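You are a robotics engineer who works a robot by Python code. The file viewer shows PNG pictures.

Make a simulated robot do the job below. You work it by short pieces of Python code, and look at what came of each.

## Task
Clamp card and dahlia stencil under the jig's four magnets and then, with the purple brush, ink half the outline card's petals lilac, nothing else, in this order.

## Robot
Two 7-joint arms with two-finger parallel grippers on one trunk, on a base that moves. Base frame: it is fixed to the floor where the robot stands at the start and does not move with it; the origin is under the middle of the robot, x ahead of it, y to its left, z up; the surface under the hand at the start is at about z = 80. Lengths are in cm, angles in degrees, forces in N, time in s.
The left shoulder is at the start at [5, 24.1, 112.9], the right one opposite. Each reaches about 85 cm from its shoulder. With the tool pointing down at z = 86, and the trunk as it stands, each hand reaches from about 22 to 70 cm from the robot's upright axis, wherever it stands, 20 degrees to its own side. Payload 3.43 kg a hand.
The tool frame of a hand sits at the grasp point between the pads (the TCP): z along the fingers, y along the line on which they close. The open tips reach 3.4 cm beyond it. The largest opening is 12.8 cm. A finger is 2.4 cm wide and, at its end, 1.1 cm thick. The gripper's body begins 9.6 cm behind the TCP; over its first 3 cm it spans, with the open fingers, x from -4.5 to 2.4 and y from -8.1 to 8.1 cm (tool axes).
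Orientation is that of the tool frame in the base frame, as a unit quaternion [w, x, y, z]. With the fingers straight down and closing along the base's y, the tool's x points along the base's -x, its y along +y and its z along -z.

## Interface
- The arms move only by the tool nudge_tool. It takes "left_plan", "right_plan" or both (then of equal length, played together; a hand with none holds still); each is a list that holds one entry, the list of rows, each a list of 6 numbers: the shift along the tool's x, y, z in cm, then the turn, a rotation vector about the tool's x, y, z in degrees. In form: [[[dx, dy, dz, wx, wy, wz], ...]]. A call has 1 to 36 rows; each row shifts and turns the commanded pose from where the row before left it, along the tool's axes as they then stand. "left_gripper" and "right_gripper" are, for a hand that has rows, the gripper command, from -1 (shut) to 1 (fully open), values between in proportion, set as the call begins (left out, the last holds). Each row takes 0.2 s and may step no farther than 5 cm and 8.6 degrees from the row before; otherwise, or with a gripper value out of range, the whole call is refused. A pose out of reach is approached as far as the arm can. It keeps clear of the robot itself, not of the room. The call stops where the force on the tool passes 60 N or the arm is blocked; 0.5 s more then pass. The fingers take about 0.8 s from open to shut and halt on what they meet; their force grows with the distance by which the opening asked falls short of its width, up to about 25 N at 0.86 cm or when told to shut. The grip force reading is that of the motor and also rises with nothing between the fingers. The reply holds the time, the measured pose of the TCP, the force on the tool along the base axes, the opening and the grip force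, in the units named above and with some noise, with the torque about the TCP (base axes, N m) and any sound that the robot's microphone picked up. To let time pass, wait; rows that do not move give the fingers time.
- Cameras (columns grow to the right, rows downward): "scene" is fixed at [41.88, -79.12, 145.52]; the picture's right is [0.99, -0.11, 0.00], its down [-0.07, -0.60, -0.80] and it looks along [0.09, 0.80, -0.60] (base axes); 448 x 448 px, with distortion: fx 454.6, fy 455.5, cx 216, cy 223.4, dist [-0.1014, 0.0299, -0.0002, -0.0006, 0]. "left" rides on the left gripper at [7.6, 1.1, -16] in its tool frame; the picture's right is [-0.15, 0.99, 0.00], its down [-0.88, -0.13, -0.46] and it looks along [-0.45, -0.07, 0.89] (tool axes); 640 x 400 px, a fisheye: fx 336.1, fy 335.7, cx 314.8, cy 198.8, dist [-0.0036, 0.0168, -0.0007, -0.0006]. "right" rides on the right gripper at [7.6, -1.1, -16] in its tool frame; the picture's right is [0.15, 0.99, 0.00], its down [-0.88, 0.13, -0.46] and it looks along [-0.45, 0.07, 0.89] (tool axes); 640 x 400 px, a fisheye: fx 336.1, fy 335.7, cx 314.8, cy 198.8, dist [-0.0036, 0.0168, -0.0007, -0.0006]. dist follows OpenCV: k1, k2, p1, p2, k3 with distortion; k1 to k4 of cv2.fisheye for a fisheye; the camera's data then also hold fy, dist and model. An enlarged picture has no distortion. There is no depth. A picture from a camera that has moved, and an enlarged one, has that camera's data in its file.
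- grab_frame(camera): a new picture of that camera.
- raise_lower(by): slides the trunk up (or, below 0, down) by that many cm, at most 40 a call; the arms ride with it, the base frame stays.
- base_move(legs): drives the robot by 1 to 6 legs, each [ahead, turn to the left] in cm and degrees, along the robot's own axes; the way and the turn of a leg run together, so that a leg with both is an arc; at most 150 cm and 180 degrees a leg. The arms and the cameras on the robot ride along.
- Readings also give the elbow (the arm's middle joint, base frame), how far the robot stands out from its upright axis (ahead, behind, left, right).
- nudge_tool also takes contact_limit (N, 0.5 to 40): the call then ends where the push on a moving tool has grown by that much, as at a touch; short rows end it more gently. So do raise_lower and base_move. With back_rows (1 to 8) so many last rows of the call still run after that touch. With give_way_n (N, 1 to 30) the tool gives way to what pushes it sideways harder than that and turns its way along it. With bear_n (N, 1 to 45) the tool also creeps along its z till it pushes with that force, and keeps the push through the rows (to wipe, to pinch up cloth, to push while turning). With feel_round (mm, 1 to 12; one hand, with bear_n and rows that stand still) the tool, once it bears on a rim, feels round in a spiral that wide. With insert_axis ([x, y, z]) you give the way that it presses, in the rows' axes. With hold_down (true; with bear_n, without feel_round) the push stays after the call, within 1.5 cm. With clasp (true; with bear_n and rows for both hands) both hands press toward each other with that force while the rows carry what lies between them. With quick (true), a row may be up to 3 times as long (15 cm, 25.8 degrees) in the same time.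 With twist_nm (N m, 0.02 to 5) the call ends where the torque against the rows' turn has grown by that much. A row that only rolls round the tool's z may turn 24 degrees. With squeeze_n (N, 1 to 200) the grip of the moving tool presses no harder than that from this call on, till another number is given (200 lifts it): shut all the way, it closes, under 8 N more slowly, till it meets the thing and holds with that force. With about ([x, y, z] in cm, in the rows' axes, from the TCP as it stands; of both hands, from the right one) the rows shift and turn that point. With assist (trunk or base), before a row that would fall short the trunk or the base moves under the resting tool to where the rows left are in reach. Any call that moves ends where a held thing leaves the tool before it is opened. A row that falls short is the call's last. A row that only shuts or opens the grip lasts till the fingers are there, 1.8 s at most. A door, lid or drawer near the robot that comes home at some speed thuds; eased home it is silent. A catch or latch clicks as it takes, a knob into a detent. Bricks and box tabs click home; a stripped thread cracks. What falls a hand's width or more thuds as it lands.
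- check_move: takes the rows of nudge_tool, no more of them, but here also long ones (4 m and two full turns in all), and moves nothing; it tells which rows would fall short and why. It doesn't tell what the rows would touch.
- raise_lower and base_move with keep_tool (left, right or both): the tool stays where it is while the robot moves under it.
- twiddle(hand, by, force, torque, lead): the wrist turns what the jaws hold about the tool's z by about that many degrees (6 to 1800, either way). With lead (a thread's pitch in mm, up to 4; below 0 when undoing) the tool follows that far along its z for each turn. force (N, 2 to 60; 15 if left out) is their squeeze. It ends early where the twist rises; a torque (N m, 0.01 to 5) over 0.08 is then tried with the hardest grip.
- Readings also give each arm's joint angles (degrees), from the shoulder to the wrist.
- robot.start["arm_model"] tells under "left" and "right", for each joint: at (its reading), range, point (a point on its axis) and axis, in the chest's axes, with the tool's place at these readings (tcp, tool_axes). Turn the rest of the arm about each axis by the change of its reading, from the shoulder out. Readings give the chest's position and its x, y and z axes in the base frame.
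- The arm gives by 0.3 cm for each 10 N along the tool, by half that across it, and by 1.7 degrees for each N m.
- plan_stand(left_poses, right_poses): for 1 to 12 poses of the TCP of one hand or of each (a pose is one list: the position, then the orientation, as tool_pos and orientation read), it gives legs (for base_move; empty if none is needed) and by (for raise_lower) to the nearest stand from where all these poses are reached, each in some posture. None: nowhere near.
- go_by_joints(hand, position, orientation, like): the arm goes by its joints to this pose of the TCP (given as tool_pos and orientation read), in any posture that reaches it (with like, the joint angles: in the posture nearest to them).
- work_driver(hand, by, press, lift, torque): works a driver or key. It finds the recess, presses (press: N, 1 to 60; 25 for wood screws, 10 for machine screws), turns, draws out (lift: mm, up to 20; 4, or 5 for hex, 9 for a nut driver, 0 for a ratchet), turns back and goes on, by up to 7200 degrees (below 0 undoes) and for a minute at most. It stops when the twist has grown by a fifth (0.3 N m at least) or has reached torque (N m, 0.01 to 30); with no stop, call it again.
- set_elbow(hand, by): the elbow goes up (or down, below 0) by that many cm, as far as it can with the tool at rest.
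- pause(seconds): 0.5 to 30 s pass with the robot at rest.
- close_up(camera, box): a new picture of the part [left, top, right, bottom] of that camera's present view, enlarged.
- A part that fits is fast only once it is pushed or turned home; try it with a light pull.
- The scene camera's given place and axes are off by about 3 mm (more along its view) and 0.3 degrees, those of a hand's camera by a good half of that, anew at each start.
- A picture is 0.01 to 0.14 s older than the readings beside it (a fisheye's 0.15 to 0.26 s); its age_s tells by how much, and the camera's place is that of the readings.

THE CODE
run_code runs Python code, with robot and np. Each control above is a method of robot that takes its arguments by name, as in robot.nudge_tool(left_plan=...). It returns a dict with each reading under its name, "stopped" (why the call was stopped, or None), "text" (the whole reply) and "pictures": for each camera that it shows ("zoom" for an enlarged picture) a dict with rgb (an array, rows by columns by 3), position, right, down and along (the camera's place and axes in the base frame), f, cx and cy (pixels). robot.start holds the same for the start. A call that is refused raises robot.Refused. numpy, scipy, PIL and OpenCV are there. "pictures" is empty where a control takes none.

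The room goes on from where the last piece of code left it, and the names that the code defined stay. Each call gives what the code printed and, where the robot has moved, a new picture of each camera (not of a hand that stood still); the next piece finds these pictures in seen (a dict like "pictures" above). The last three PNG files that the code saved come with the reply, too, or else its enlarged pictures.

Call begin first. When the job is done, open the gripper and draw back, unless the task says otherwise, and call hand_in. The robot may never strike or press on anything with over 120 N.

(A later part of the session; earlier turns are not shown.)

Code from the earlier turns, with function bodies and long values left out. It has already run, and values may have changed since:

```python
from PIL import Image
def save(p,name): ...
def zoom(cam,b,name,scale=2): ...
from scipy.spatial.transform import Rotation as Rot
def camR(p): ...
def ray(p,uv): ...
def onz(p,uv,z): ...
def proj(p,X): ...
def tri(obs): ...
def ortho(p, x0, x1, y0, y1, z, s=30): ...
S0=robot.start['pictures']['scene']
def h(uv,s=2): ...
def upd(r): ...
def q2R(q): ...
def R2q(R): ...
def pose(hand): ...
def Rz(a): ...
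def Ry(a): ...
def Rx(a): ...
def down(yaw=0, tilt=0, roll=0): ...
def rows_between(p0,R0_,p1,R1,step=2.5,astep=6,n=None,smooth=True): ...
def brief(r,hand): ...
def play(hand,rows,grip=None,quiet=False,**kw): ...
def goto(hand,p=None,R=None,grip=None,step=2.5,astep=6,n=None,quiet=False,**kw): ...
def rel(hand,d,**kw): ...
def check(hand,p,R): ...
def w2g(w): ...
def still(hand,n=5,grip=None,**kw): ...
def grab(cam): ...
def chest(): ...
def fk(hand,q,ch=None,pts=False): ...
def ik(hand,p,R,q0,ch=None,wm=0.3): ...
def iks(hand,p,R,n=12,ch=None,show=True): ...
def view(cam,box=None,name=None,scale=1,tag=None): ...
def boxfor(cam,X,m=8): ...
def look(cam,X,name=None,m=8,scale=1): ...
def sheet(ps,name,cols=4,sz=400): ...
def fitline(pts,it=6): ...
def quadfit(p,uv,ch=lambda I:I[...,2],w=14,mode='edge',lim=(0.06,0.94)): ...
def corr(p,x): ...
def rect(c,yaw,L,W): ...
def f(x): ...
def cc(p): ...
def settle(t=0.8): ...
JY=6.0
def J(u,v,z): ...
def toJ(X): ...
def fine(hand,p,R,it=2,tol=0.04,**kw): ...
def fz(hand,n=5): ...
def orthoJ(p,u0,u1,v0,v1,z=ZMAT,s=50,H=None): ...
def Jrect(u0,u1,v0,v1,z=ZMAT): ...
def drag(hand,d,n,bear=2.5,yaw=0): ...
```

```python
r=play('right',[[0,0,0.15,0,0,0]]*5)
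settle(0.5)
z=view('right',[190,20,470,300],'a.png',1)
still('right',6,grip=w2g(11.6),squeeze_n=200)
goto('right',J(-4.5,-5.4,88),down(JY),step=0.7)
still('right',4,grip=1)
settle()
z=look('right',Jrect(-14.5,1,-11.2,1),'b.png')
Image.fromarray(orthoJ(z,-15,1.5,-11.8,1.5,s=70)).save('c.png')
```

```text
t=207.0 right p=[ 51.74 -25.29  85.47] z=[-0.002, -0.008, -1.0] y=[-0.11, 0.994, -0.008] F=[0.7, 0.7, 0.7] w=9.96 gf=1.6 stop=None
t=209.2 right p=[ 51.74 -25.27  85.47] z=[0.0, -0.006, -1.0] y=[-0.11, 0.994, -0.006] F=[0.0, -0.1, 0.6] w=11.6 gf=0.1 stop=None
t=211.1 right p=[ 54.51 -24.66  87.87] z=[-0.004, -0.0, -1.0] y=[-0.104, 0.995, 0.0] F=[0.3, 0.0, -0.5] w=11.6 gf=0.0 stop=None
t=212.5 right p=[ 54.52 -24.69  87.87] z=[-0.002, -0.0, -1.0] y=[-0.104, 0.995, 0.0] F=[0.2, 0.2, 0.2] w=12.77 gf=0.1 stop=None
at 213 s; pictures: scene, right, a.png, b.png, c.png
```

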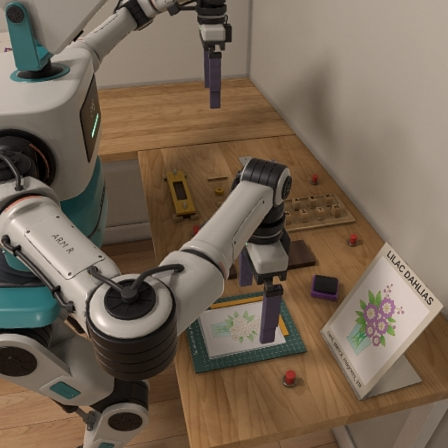

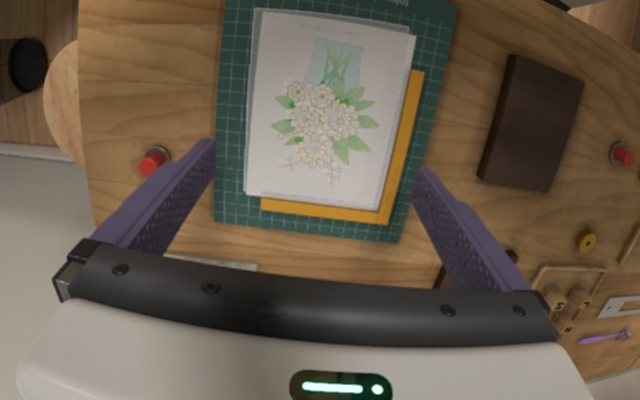

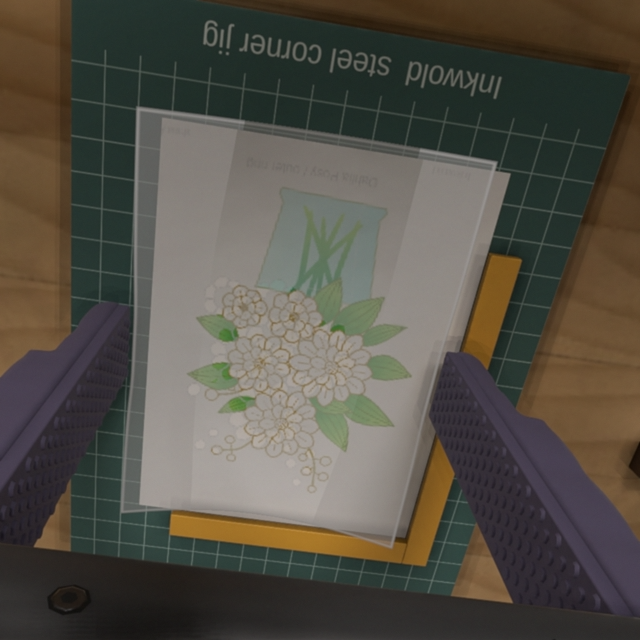

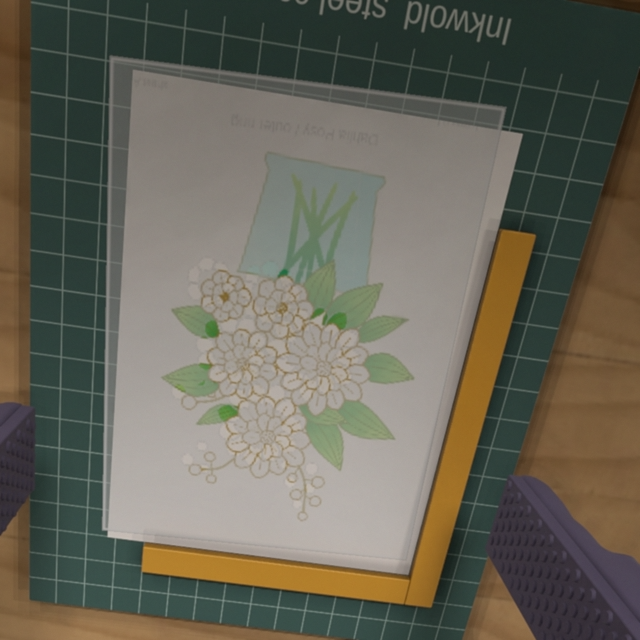

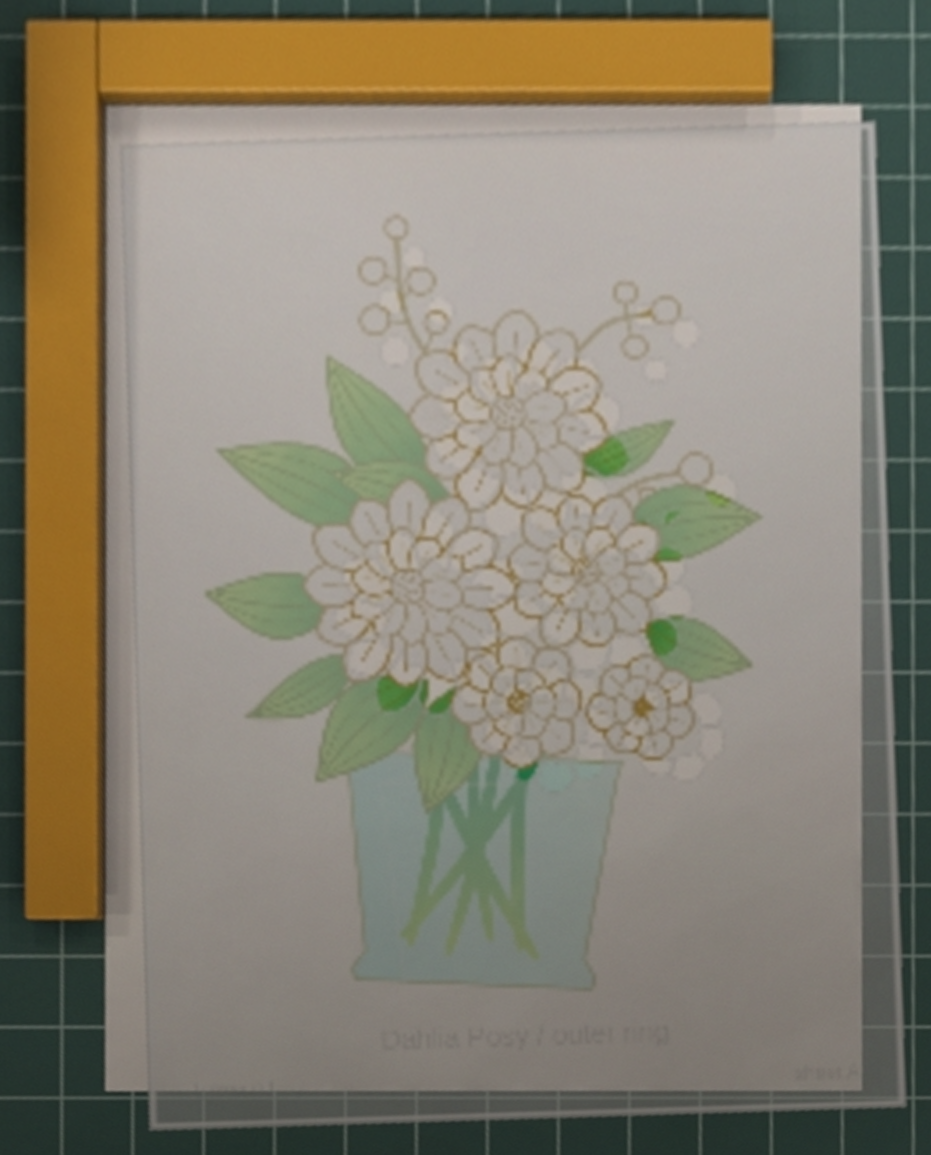

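```python
still('right',5,grip=w2g(6.0))
fine('right',J(-7.4,-5.8,84.6),down(JY+1.0),step=0.8,it=1)
r=play('right',[[0,0,0.05,0,0,0]]*18,contact_limit=2.0)
r=still('right',4,bear_n=2)
P0,R0_=pose('right')
r=drag('right',[0.25,0.25],8,bear=2,yaw=-1.8)
print(toJ(pose('right')[0])-toJ(P0),Rot.from_matrix(pose('right')[1]@R0_.T).as_rotvec(degrees=True))
settle(0.5)
z=view('right',[190,20,470,300],'b.png',1)
Image.fromarray(orthoJ(z,-15,1.5,-11.8,1.5,s=70)).save('c.png')
```

```text
t=215.1 right p=[ 54.52 -24.69  87.87] z=[-0.002, -0.0, -1.0] y=[-0.104, 0.995, 0.0] F=[0.3, 0.1, 0.3] w=6.05 gf=0.1 stop=None
t=218.5 right p=[ 51.76 -25.17  84.65] z=[-0.002, -0.0, -1.0] y=[-0.122, 0.993, 0.0] F=[-0.6, -0.1, 0.4] w=6.05 gf=0.0 stop=None
t=222.4 right p=[ 51.88 -25.07  84.05] z=[-0.002, -0.0, -1.0] y=[-0.12, 0.993, 0.0] F=[0.1, 0.1, 1.1] w=6.05 gf=0.0 stop=stopped in row 17 (right hand): the force on the tool changed by as much as was asked; the commanded pose now lies on the row's line, as far along as the tool got
t=223.6 right p=[ 51.83 -25.1   84.05] z=[0.0, 0.0, -1.0] y=[-0.12, 0.993, 0.0] F=[0.8, 0.0, 1.9] w=6.04 gf=0.1 stop=None
t=225.8 right p=[ 52.07 -24.82  83.9 ] z=[-0.002, -0.0, -1.0] y=[-0.098, 0.995, 0.0] F=[-0.7, -1.2, 2.5] w=6.05 gf=0.0 stop=None
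[ 0.27  0.25 -0.15] [-0.01  0.11 -1.26]
at 226 s; pictures: scene, right, b.png, c.png
```

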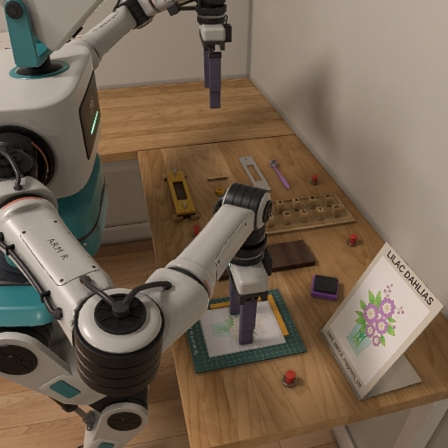

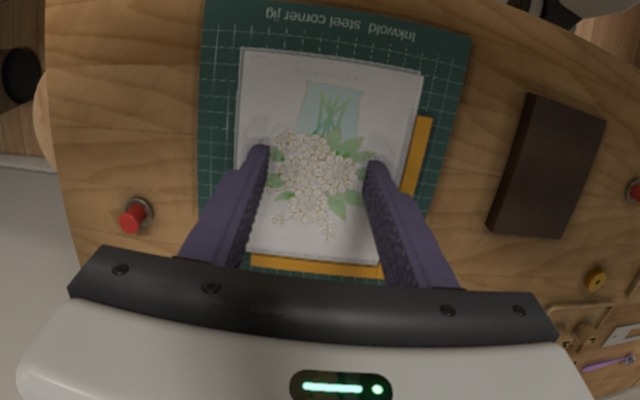

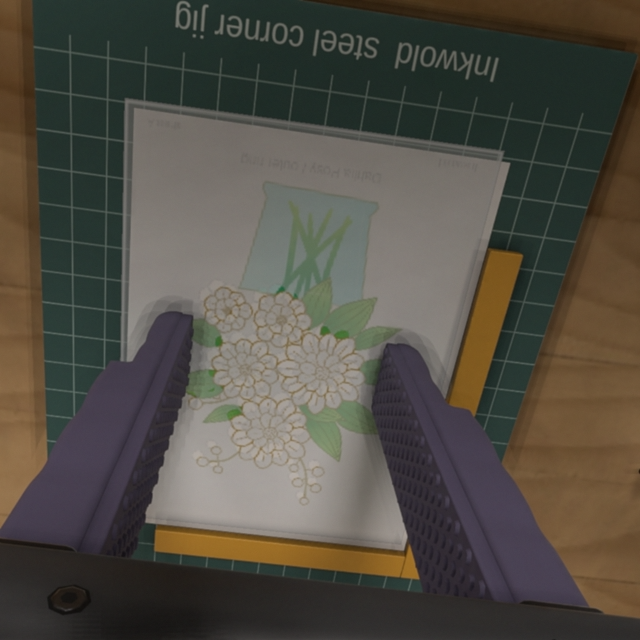

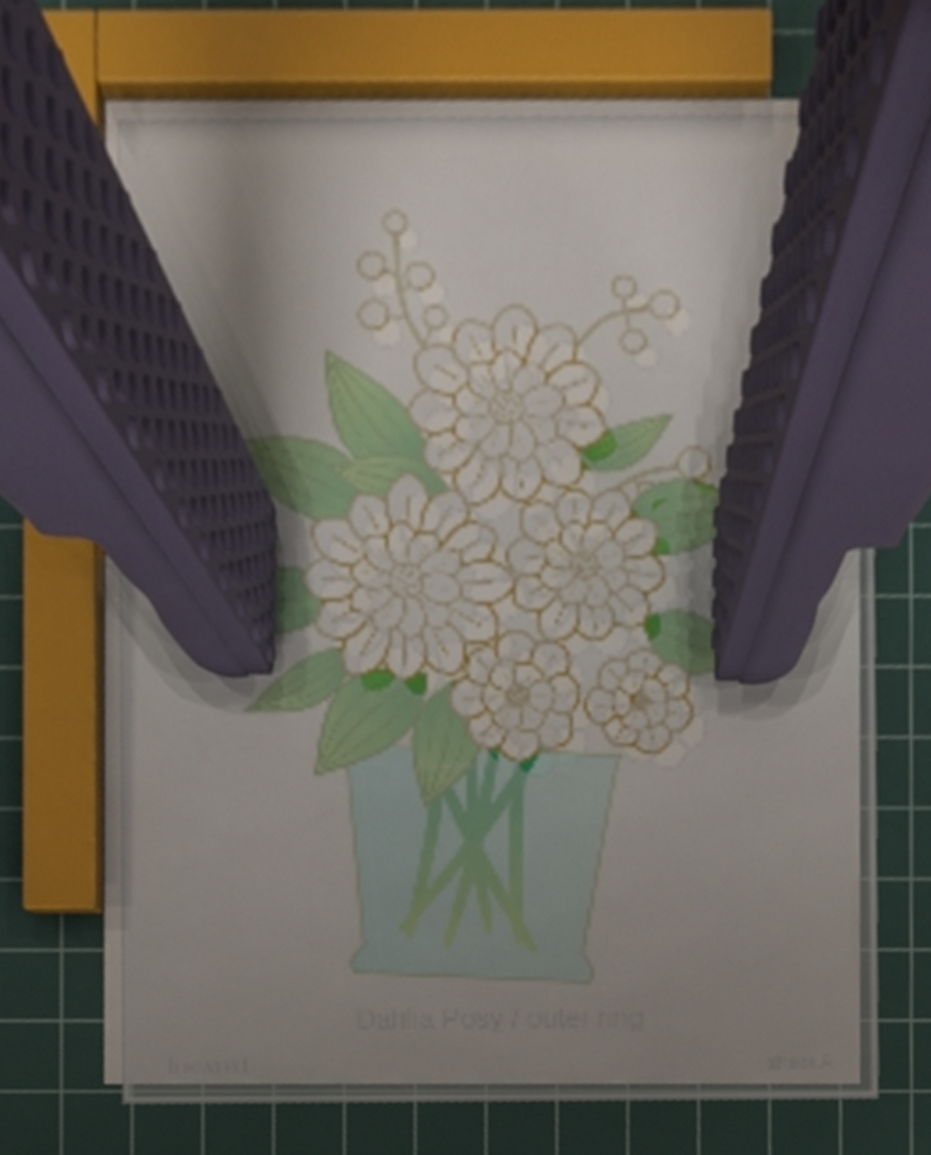

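```python
P0,R0_=pose('right')
r=drag('right',[0.30,0.26],6,bear=2,yaw=-0.4)
print(toJ(pose('right')[0])-toJ(P0),Rot.from_matrix(pose('right')[1]@R0_.T).as_rotvec(degrees=True))
settle(0.5)
z=view('right',[190,20,470,300],'b.png',1)
Image.fromarray(orthoJ(z,-15,1.5,-11.8,1.5,s=70)).save('c.png')
```

```text
t=228.4 right p=[ 52.3  -24.64  84.04] z=[-0.002, -0.0, -1.0] y=[-0.09, 0.996, 0.0] F=[0.4, -0.2, 2.6] w=6.05 gf=0.0 stop=None
[0.25 0.15 0.14] [-0.   -0.   -0.46]
at 229 s; pictures: scene, b.png, c.png
```

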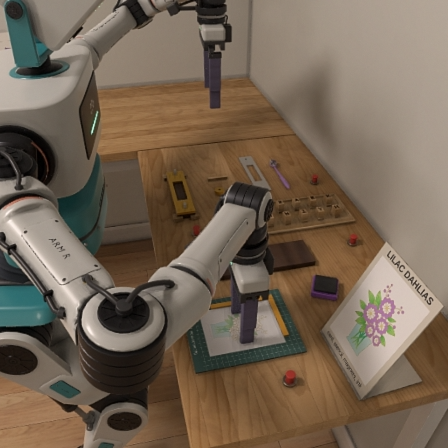

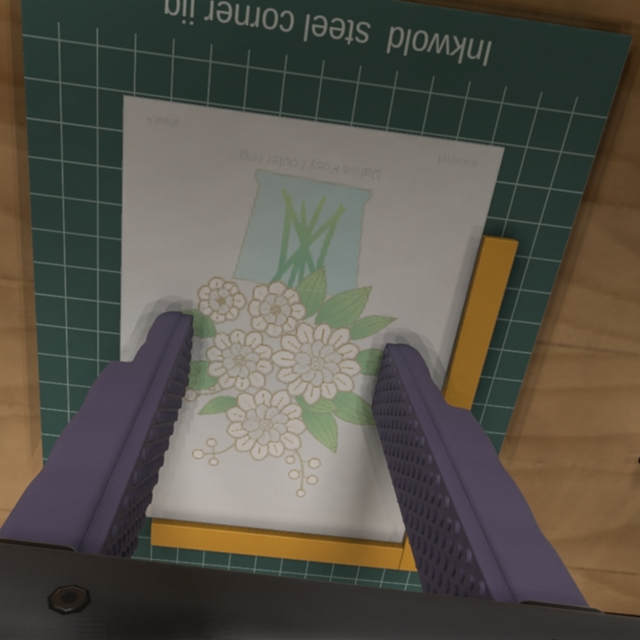

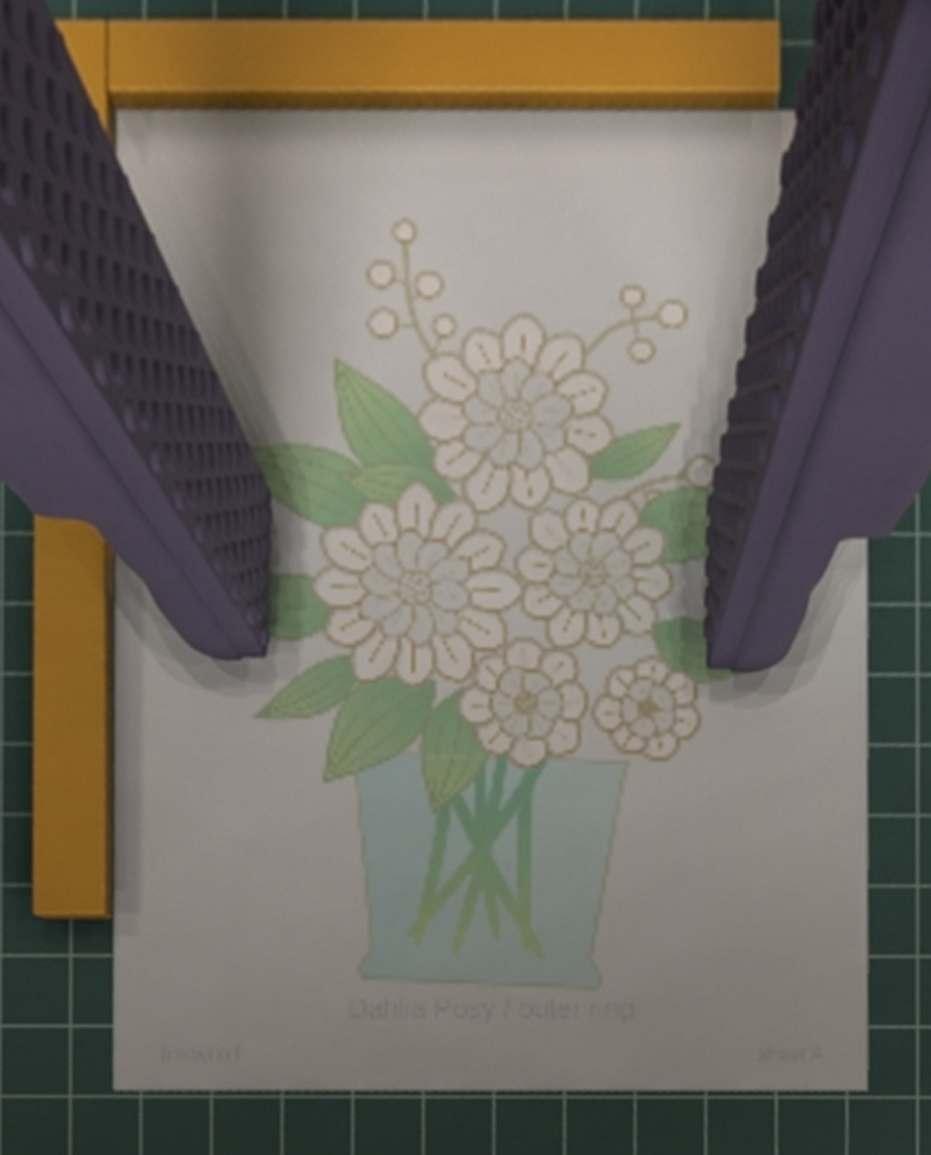

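```python
play('right',[[0,0,-0.1,0,0,0]]*3+[[0,0,-0.5,0,0,0]]*4)
goto('right',J(-2.5,-5.4,87),down(JY),grip=1)
settle()
REG0=look('right',Jrect(-9.7,-1.3,-9,-2.5),'a.png',m=3,scale=2)
def corners(name='b.png'):
    zs=[look('right',Jrect(u-1,u+1,v-1,v+1),m=4) for u,v in [(0,0),(0,-10.7),(-14,0),(-14,-10.7)]]
    sheet(zs,name,2,500)
corners()
```

```text
t=230.7 right p=[ 52.24 -24.72  86.44] z=[0.0, 0.0, -1.0] y=[-0.09, 0.996, 0.0] F=[-0.8, 0.0, 0.5] w=6.05 gf=0.1 stop=None
t=231.7 right p=[ 56.58 -24.34  86.96] z=[-0.002, -0.0, -1.0] y=[-0.098, 0.995, 0.0] F=[0.3, 0.3, 0.1] w=12.81 gf=0.0 stop=None
at 233 s; pictures: scene, right, a.png, b.png
```

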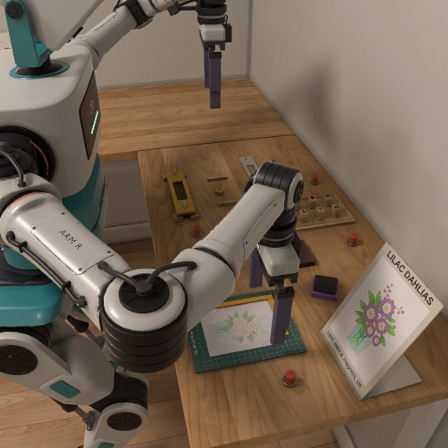

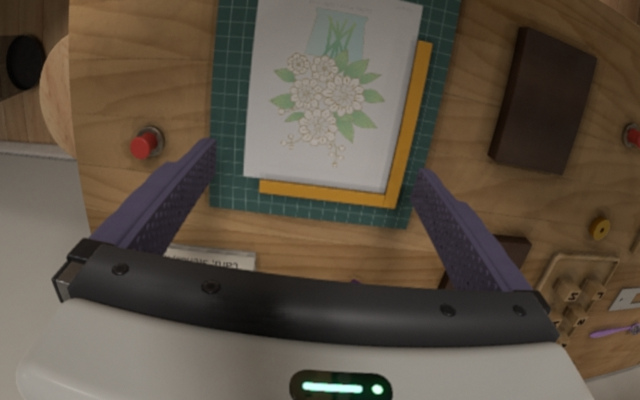

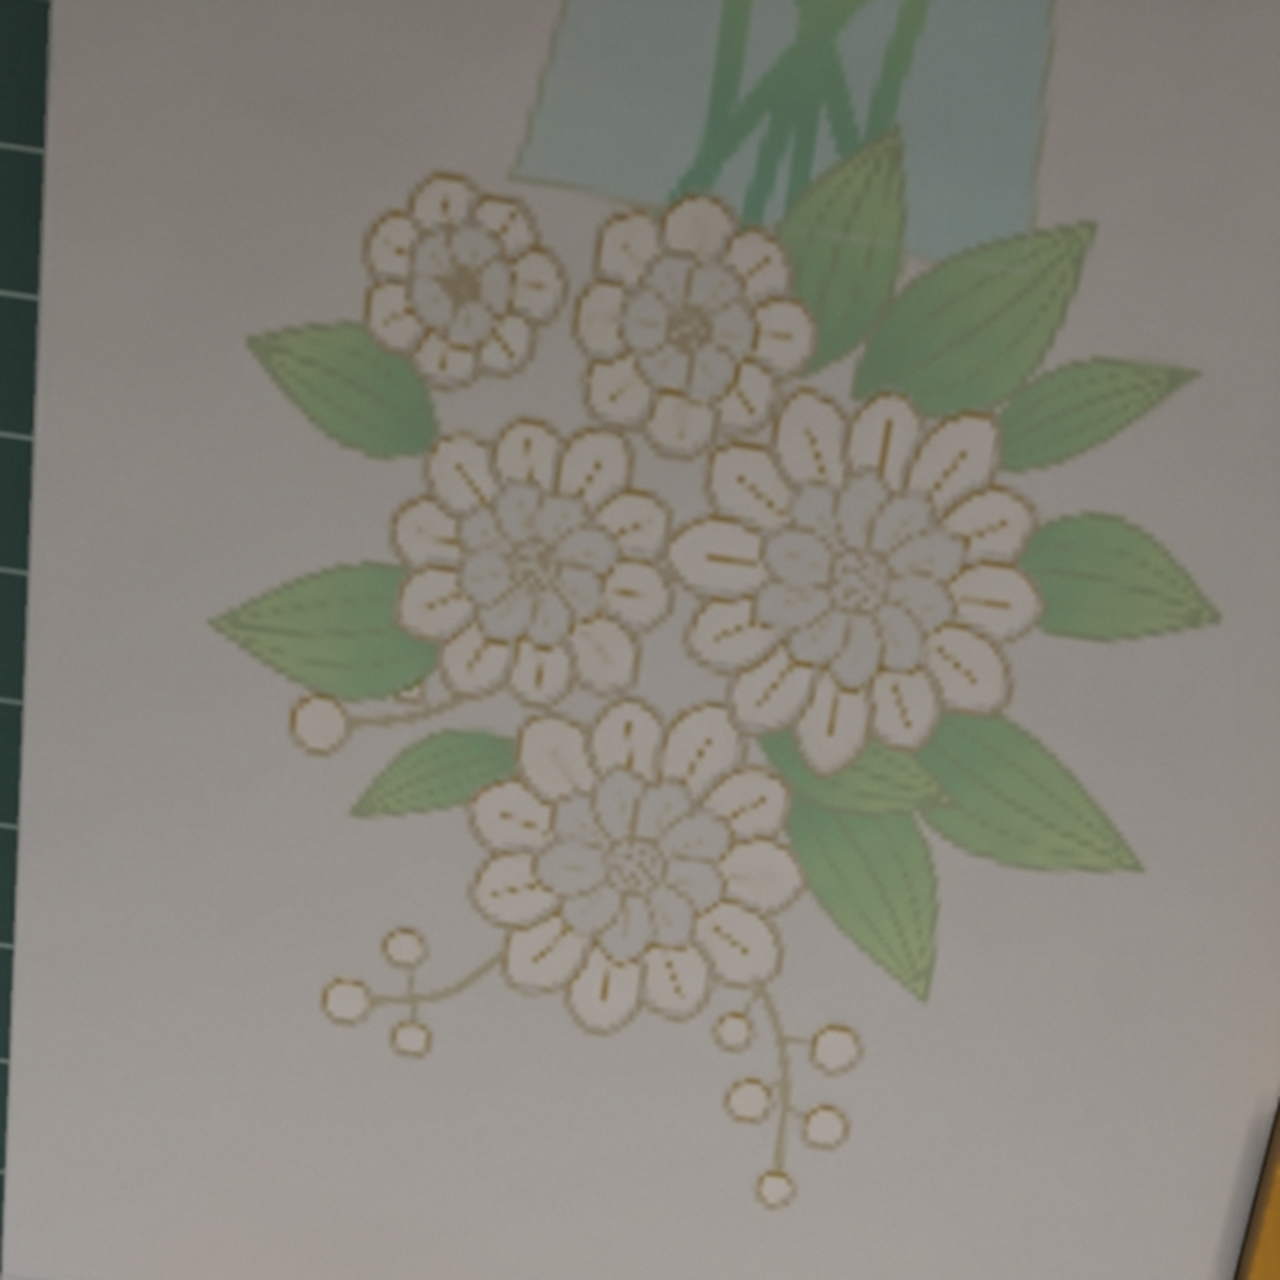

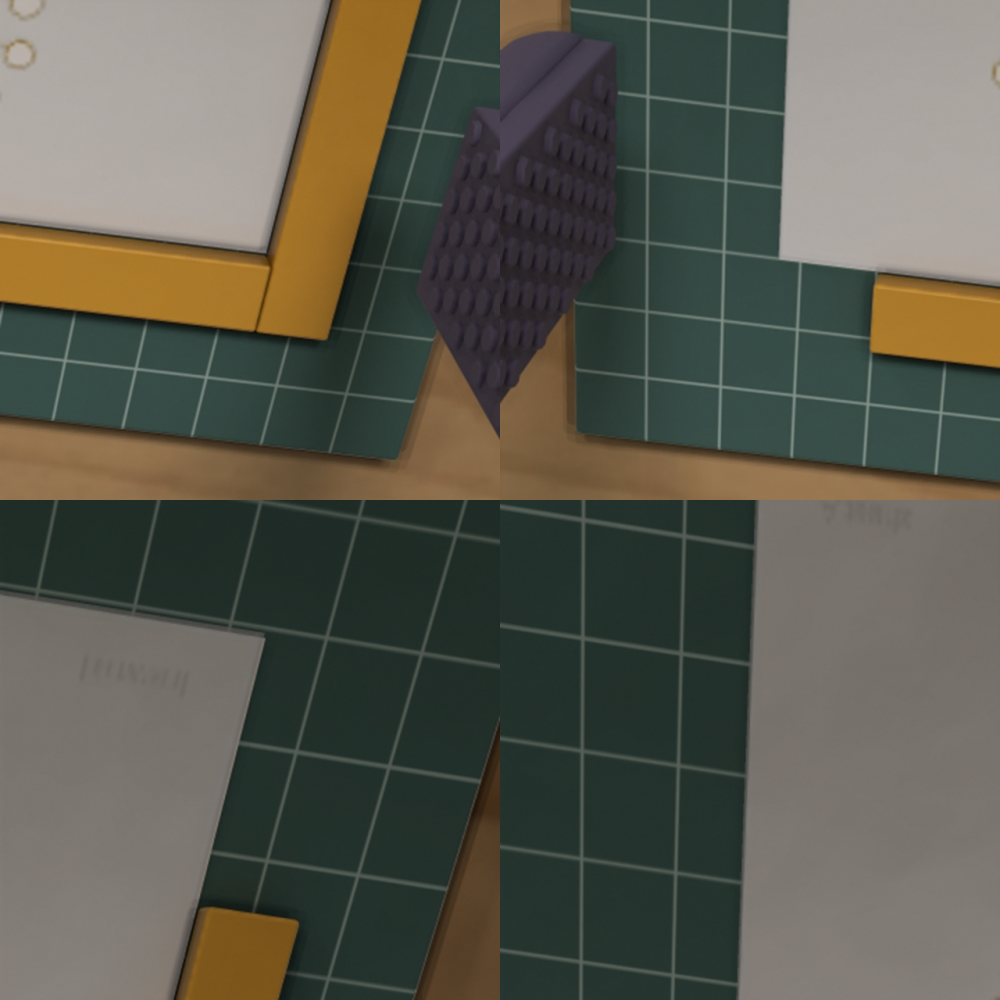

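```python
def box3(c,r,z0=80.1,z1=82.8): return np.array([[c[0]+a*r,c[1]+b*r,z] for a in(-1,1) for b in(-1,1) for z in (z0,z1)])
M1=np.array([58.5,-37.4])
goto('right',J(-2.5,-5.4,90),down(JY),grip=w2g(6))
VM=[]
for p,R in [([52,-37.4,90],down(0)),([58.3,-37.4,89.5],down(0))]:
    goto('right',p,R); settle(); VM.append(look('right',box3(M1,1.3),m=5))
VM.append(look('scene',box3(M1,1.3),m=5))
sheet(VM,'a.png',3,640)
```

```text
t=233.6 right p=[ 56.65 -24.24  90.07] z=[0.008, -0.002, -1.0] y=[-0.106, 0.994, -0.002] F=[-0.6, -0.4, -0.4] w=6.05 gf=0.1 stop=None
t=235.6 right p=[ 52.06 -37.4   89.99] z=[-0.006, 0.006, -1.0] y=[-0.002, 1.0, 0.006] F=[-0.2, -0.2, -0.4] w=6.05 gf=0.0 stop=None
t=237.8 right p=[ 58.25 -37.19  89.31] z=[-0.002, 0.004, -1.0] y=[0.004, 1.0, 0.004] F=[-0.2, 0.8, 0.8] w=6.05 gf=0.0 stop=None
at 239 s; pictures: scene, right, a.png
```

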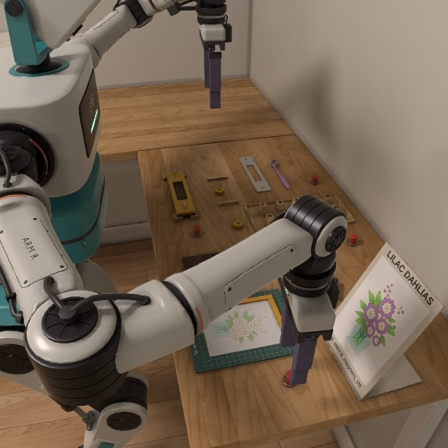

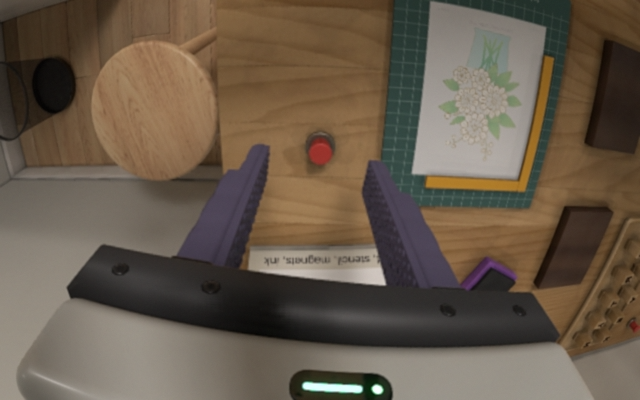

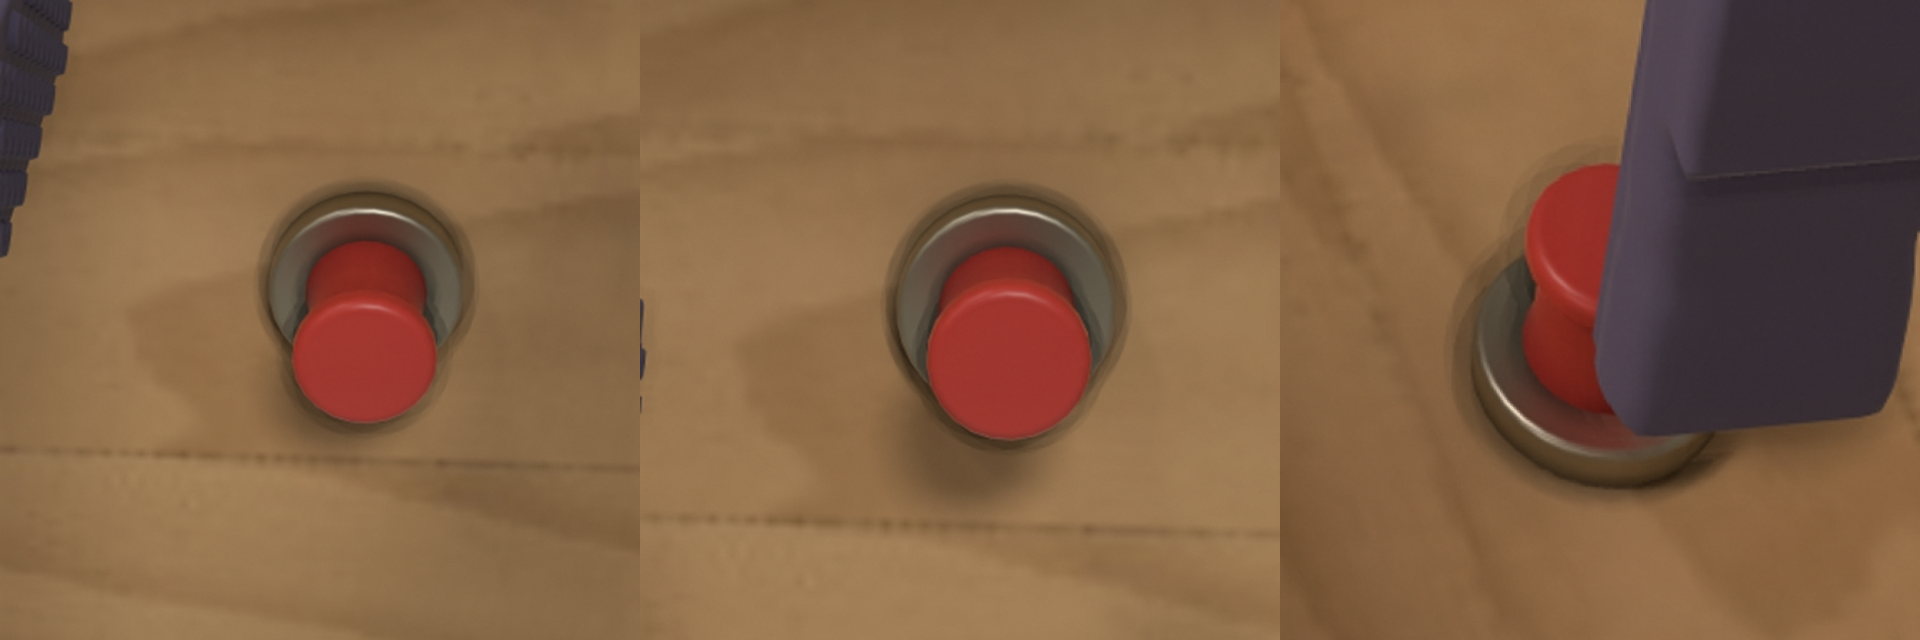

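```python
X,e=tri([(cc(VM[0]),[365,358]),(cc(VM[1]),[1009-640,362])]);print('top',X,e)
X2,e=tri([(cc(VM[0]),[366,290]),(cc(VM[1]),[1007-640,307])]);print('disc',X2,e)
for p,a,b in [(VM[0],145,198),(VM[1],164,222)]:
    q=cc(p);print(a/p['f']*((X-q['position'])@camR(q))[2],b/p['f']*((X2-q['position'])@camR(q))[2])
print(tri([(cc(VM[0]),[365,358]),(cc(VM[1]),[1009-640,362]),(S0,[290,375])]))
for zt in (82.3,82.5,82.7): print(zt,onz(cc(VM[0]),[365,358],zt),onz(cc(VM[1]),[369,362],zt))
print(onz(cc(VM[0]),[366,290],80.55),onz(cc(VM[1]),[367,307],80.55))
```

```text
top [ 58.46 -37.12  81.99] [0.03 0.03]
disc [ 58.31 -37.14  80.59] [0.03 0.03]
1.6999465174057078 2.4197048841729067
1.7056226062604125 2.418710218157603
(array([ 58.48, -37.1 ,  82.09]), array([0.09, 0.06, 0.14]))
82.3 [[ 58.27 -37.17  82.3 ]] [[ 58.35 -37.11  82.3 ]]
82.5 [[ 58.16 -37.18  82.5 ]] [[ 58.28 -37.13  82.5 ]]
82.7 [[ 58.04 -37.19  82.7 ]] [[ 58.21 -37.14  82.7 ]]
[[ 58.33 -37.17  80.55]] [[ 58.32 -37.11  80.55]]
at 239 s; pictures: none, as the robot has not moved
```

```python
M1=np.array([58.32,-37.13])
still('right',4,grip=w2g(4))
fine('right',[*M1,86.5],down(0),step=1,it=1)
fine('right',[*M1,84.45],down(0),step=0.5,it=1)
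z=view('right',[270,110,370,210],'a.png')
r=still('right',8,grip=-1,squeeze_n=14)
z=view('right',[270,110,370,210],'b.png')
GZ=pose('right')[0][2]
rel('right',[0,0,4],step=0.7);settle(0.5)
z=view('right',[270,110,370,210],'c.png')
```

```text
t=240.0 right p=[ 58.24 -37.19  89.31] z=[-0.002, 0.004, -1.0] y=[0.004, 1.0, 0.004] F=[0.1, 0.0, 0.2] w=4.04 gf=0.2 stop=None
t=243.0 right p=[ 58.36 -37.05  86.65] z=[0.006, -0.0, -1.0] y=[0.004, 1.0, 0.0] F=[0.0, 0.8, -0.7] w=4.04 gf=0.0 stop=None
t=246.2 right p=[ 58.2  -37.14  84.38] z=[-0.002, 0.0, -1.0] y=[0.004, 1.0, -0.0] F=[0.4, 0.3, -0.7] w=4.04 gf=0.1 stop=None
t=249.4 right p=[ 58.2  -37.13  84.38] z=[-0.002, 0.0, -1.0] y=[0.004, 1.0, -0.0] F=[-0.3, 0.0, -0.4] w=1.57 gf=12.0 stop=None
t=251.3 right p=[ 58.22 -37.13  88.36] z=[-0.002, 0.0, -1.0] y=[0.004, 1.0, -0.0] F=[0.7, 0.1, 0.7] w=1.57 gf=12.2 stop=None
at 252 s; pictures: scene, right, a.png, b.png, c.png
```

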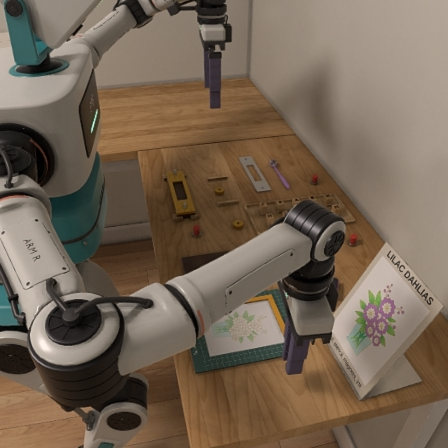

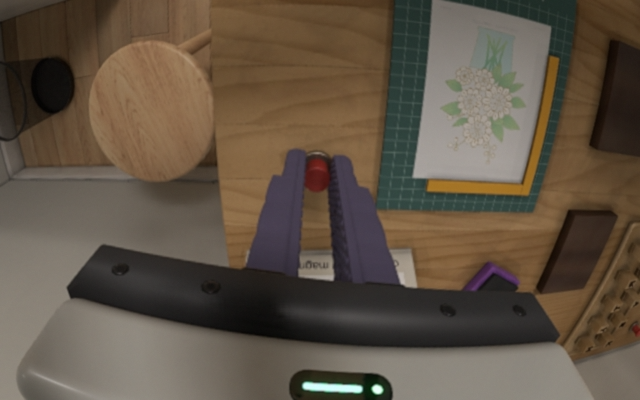

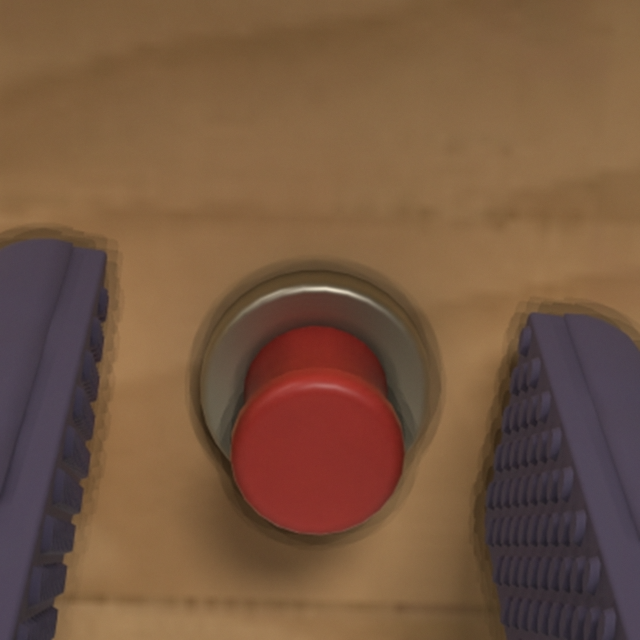

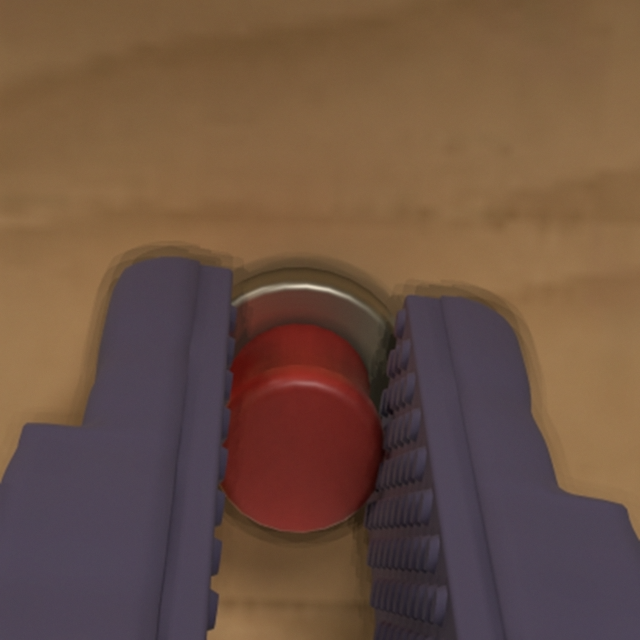

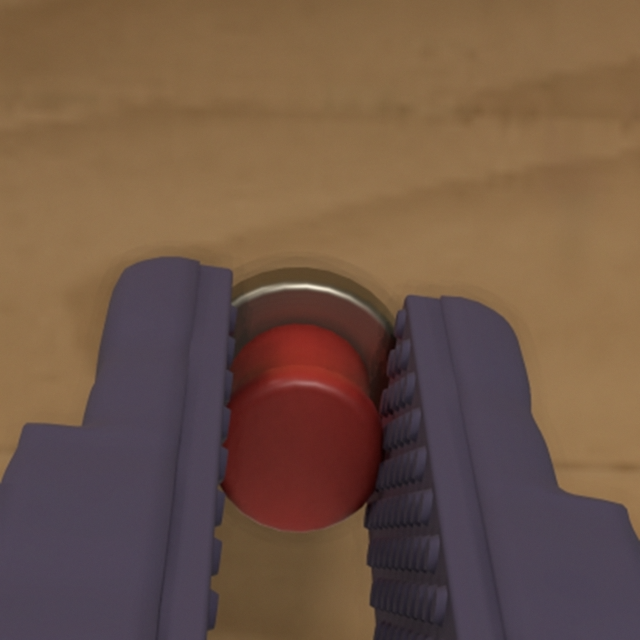

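```python
goto('right',J(-1.65,-1.4,88.4),down(JY),step=2)
fine('right',J(-1.65,-1.4,85.6),down(JY),step=0.6,it=1)
print(toJ(pose('right')[0]))
z=view('right',[250,90,390,230],'a.png')
z=view('scene',[235,275,300,340],'b.png',1.5)
```

```text
t=254.3 right p=[ 57.19 -20.18  88.5 ] z=[0.006, 0.004, -1.0] y=[-0.102, 0.995, 0.004] F=[0.0, -0.8, -0.3] w=1.57 gf=11.7 stop=None
t=257.5 right p=[ 56.85 -20.24  85.63] z=[0.002, -0.002, -1.0] y=[-0.11, 0.994, -0.002] F=[-0.4, 0.7, 0.4] w=1.57 gf=12.1 stop=None
[-1.82 -1.38 85.63]
at 258 s; pictures: scene, right, a.png, b.png
```

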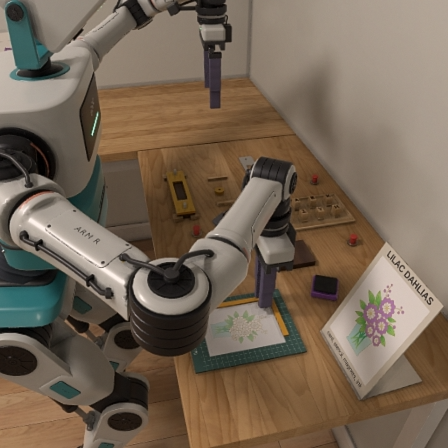

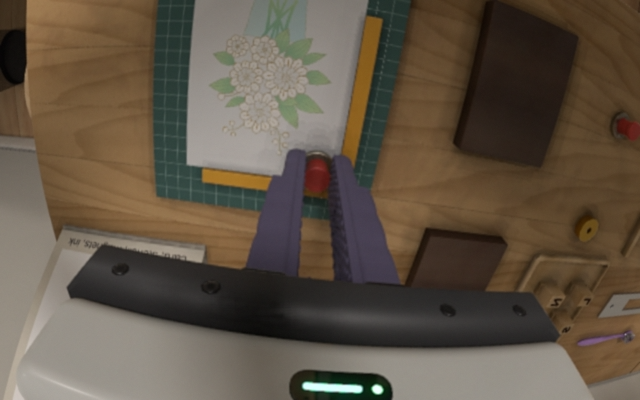

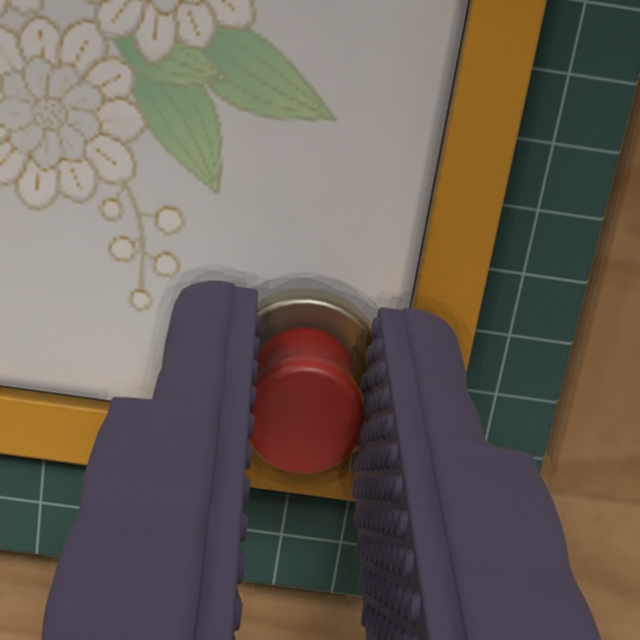

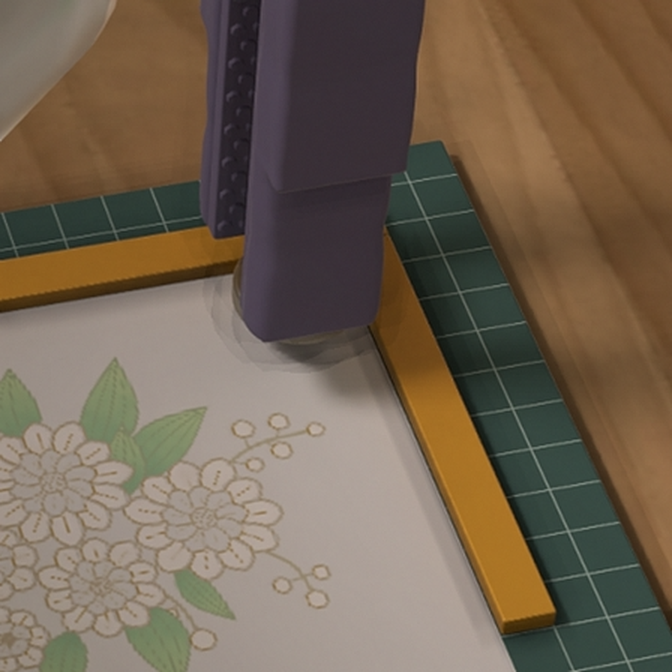

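```python
play('right',[[-0.03,0,0.1,0,0,0]]*4)
for i in range(8):
    play('right',[[0,0,0.05,0,0,0]]*2,quiet=True)
    F,T,P=fz('right',3); print(F,T,toJ(P))
    if F[2]>1.5: break
z=view('right',[250,90,390,230],'a.png')
```

```text
t=258.6 right p=[ 57.07 -20.22  85.16] z=[0.002, -0.002, -1.0] y=[-0.112, 0.994, -0.002] F=[0.4, 0.8, -0.1] w=1.57 gf=12.3 stop=None
[-0.1  0.  -0.2] [0.   0.02 0.01] [-1.6  -1.39 85.18]
[-0.7  0.2 -0.1] [-0.01  0.02 -0.04] [-1.45 -1.35 85.08]
[-0.3  0.4  1.3] [0.01 0.   0.01] [-1.61 -1.34 85.01]
[ 1.6 -0.1  2.9] [-0.05  0.   -0.01] [-1.62 -1.38 84.98]
at 264 s; pictures: scene, right, a.png
```

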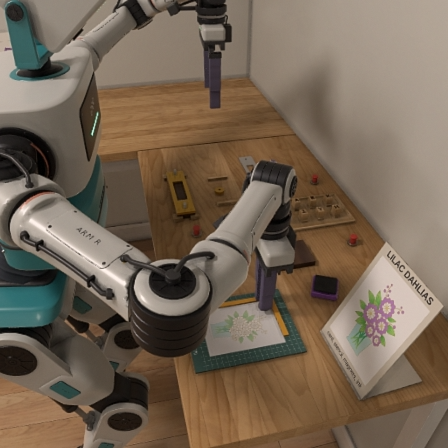

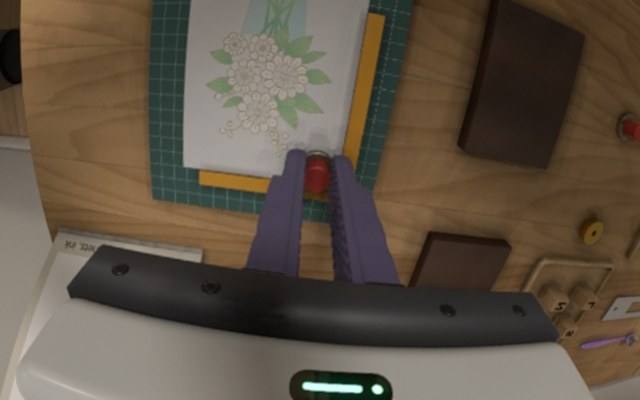

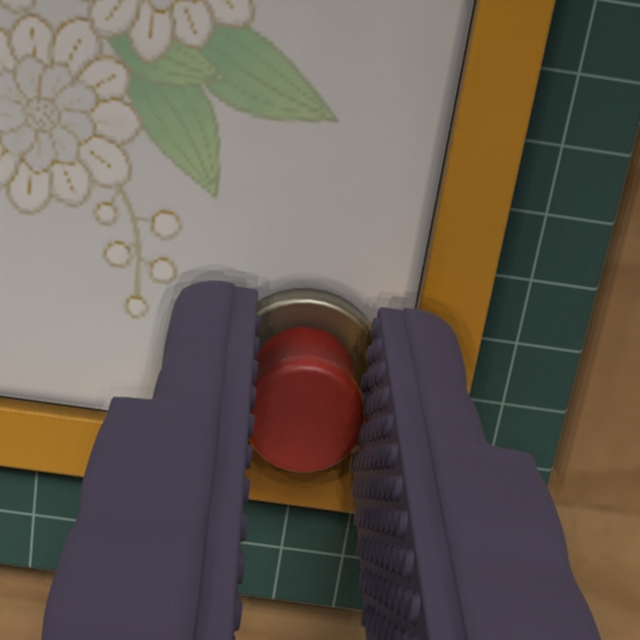

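```python
z=look('right',Jrect(-9.7,-1.3,-9,-2.5),'a.png',m=3,scale=2)
zs=[look('right',Jrect(u-1,u+1,v-1,v+1),m=4) for u,v in [(0,-10),(-11,-0.5)]]
sheet(zs,'b.png',2,640)
```

```text
at 264 s; pictures: a.png, b.png
```

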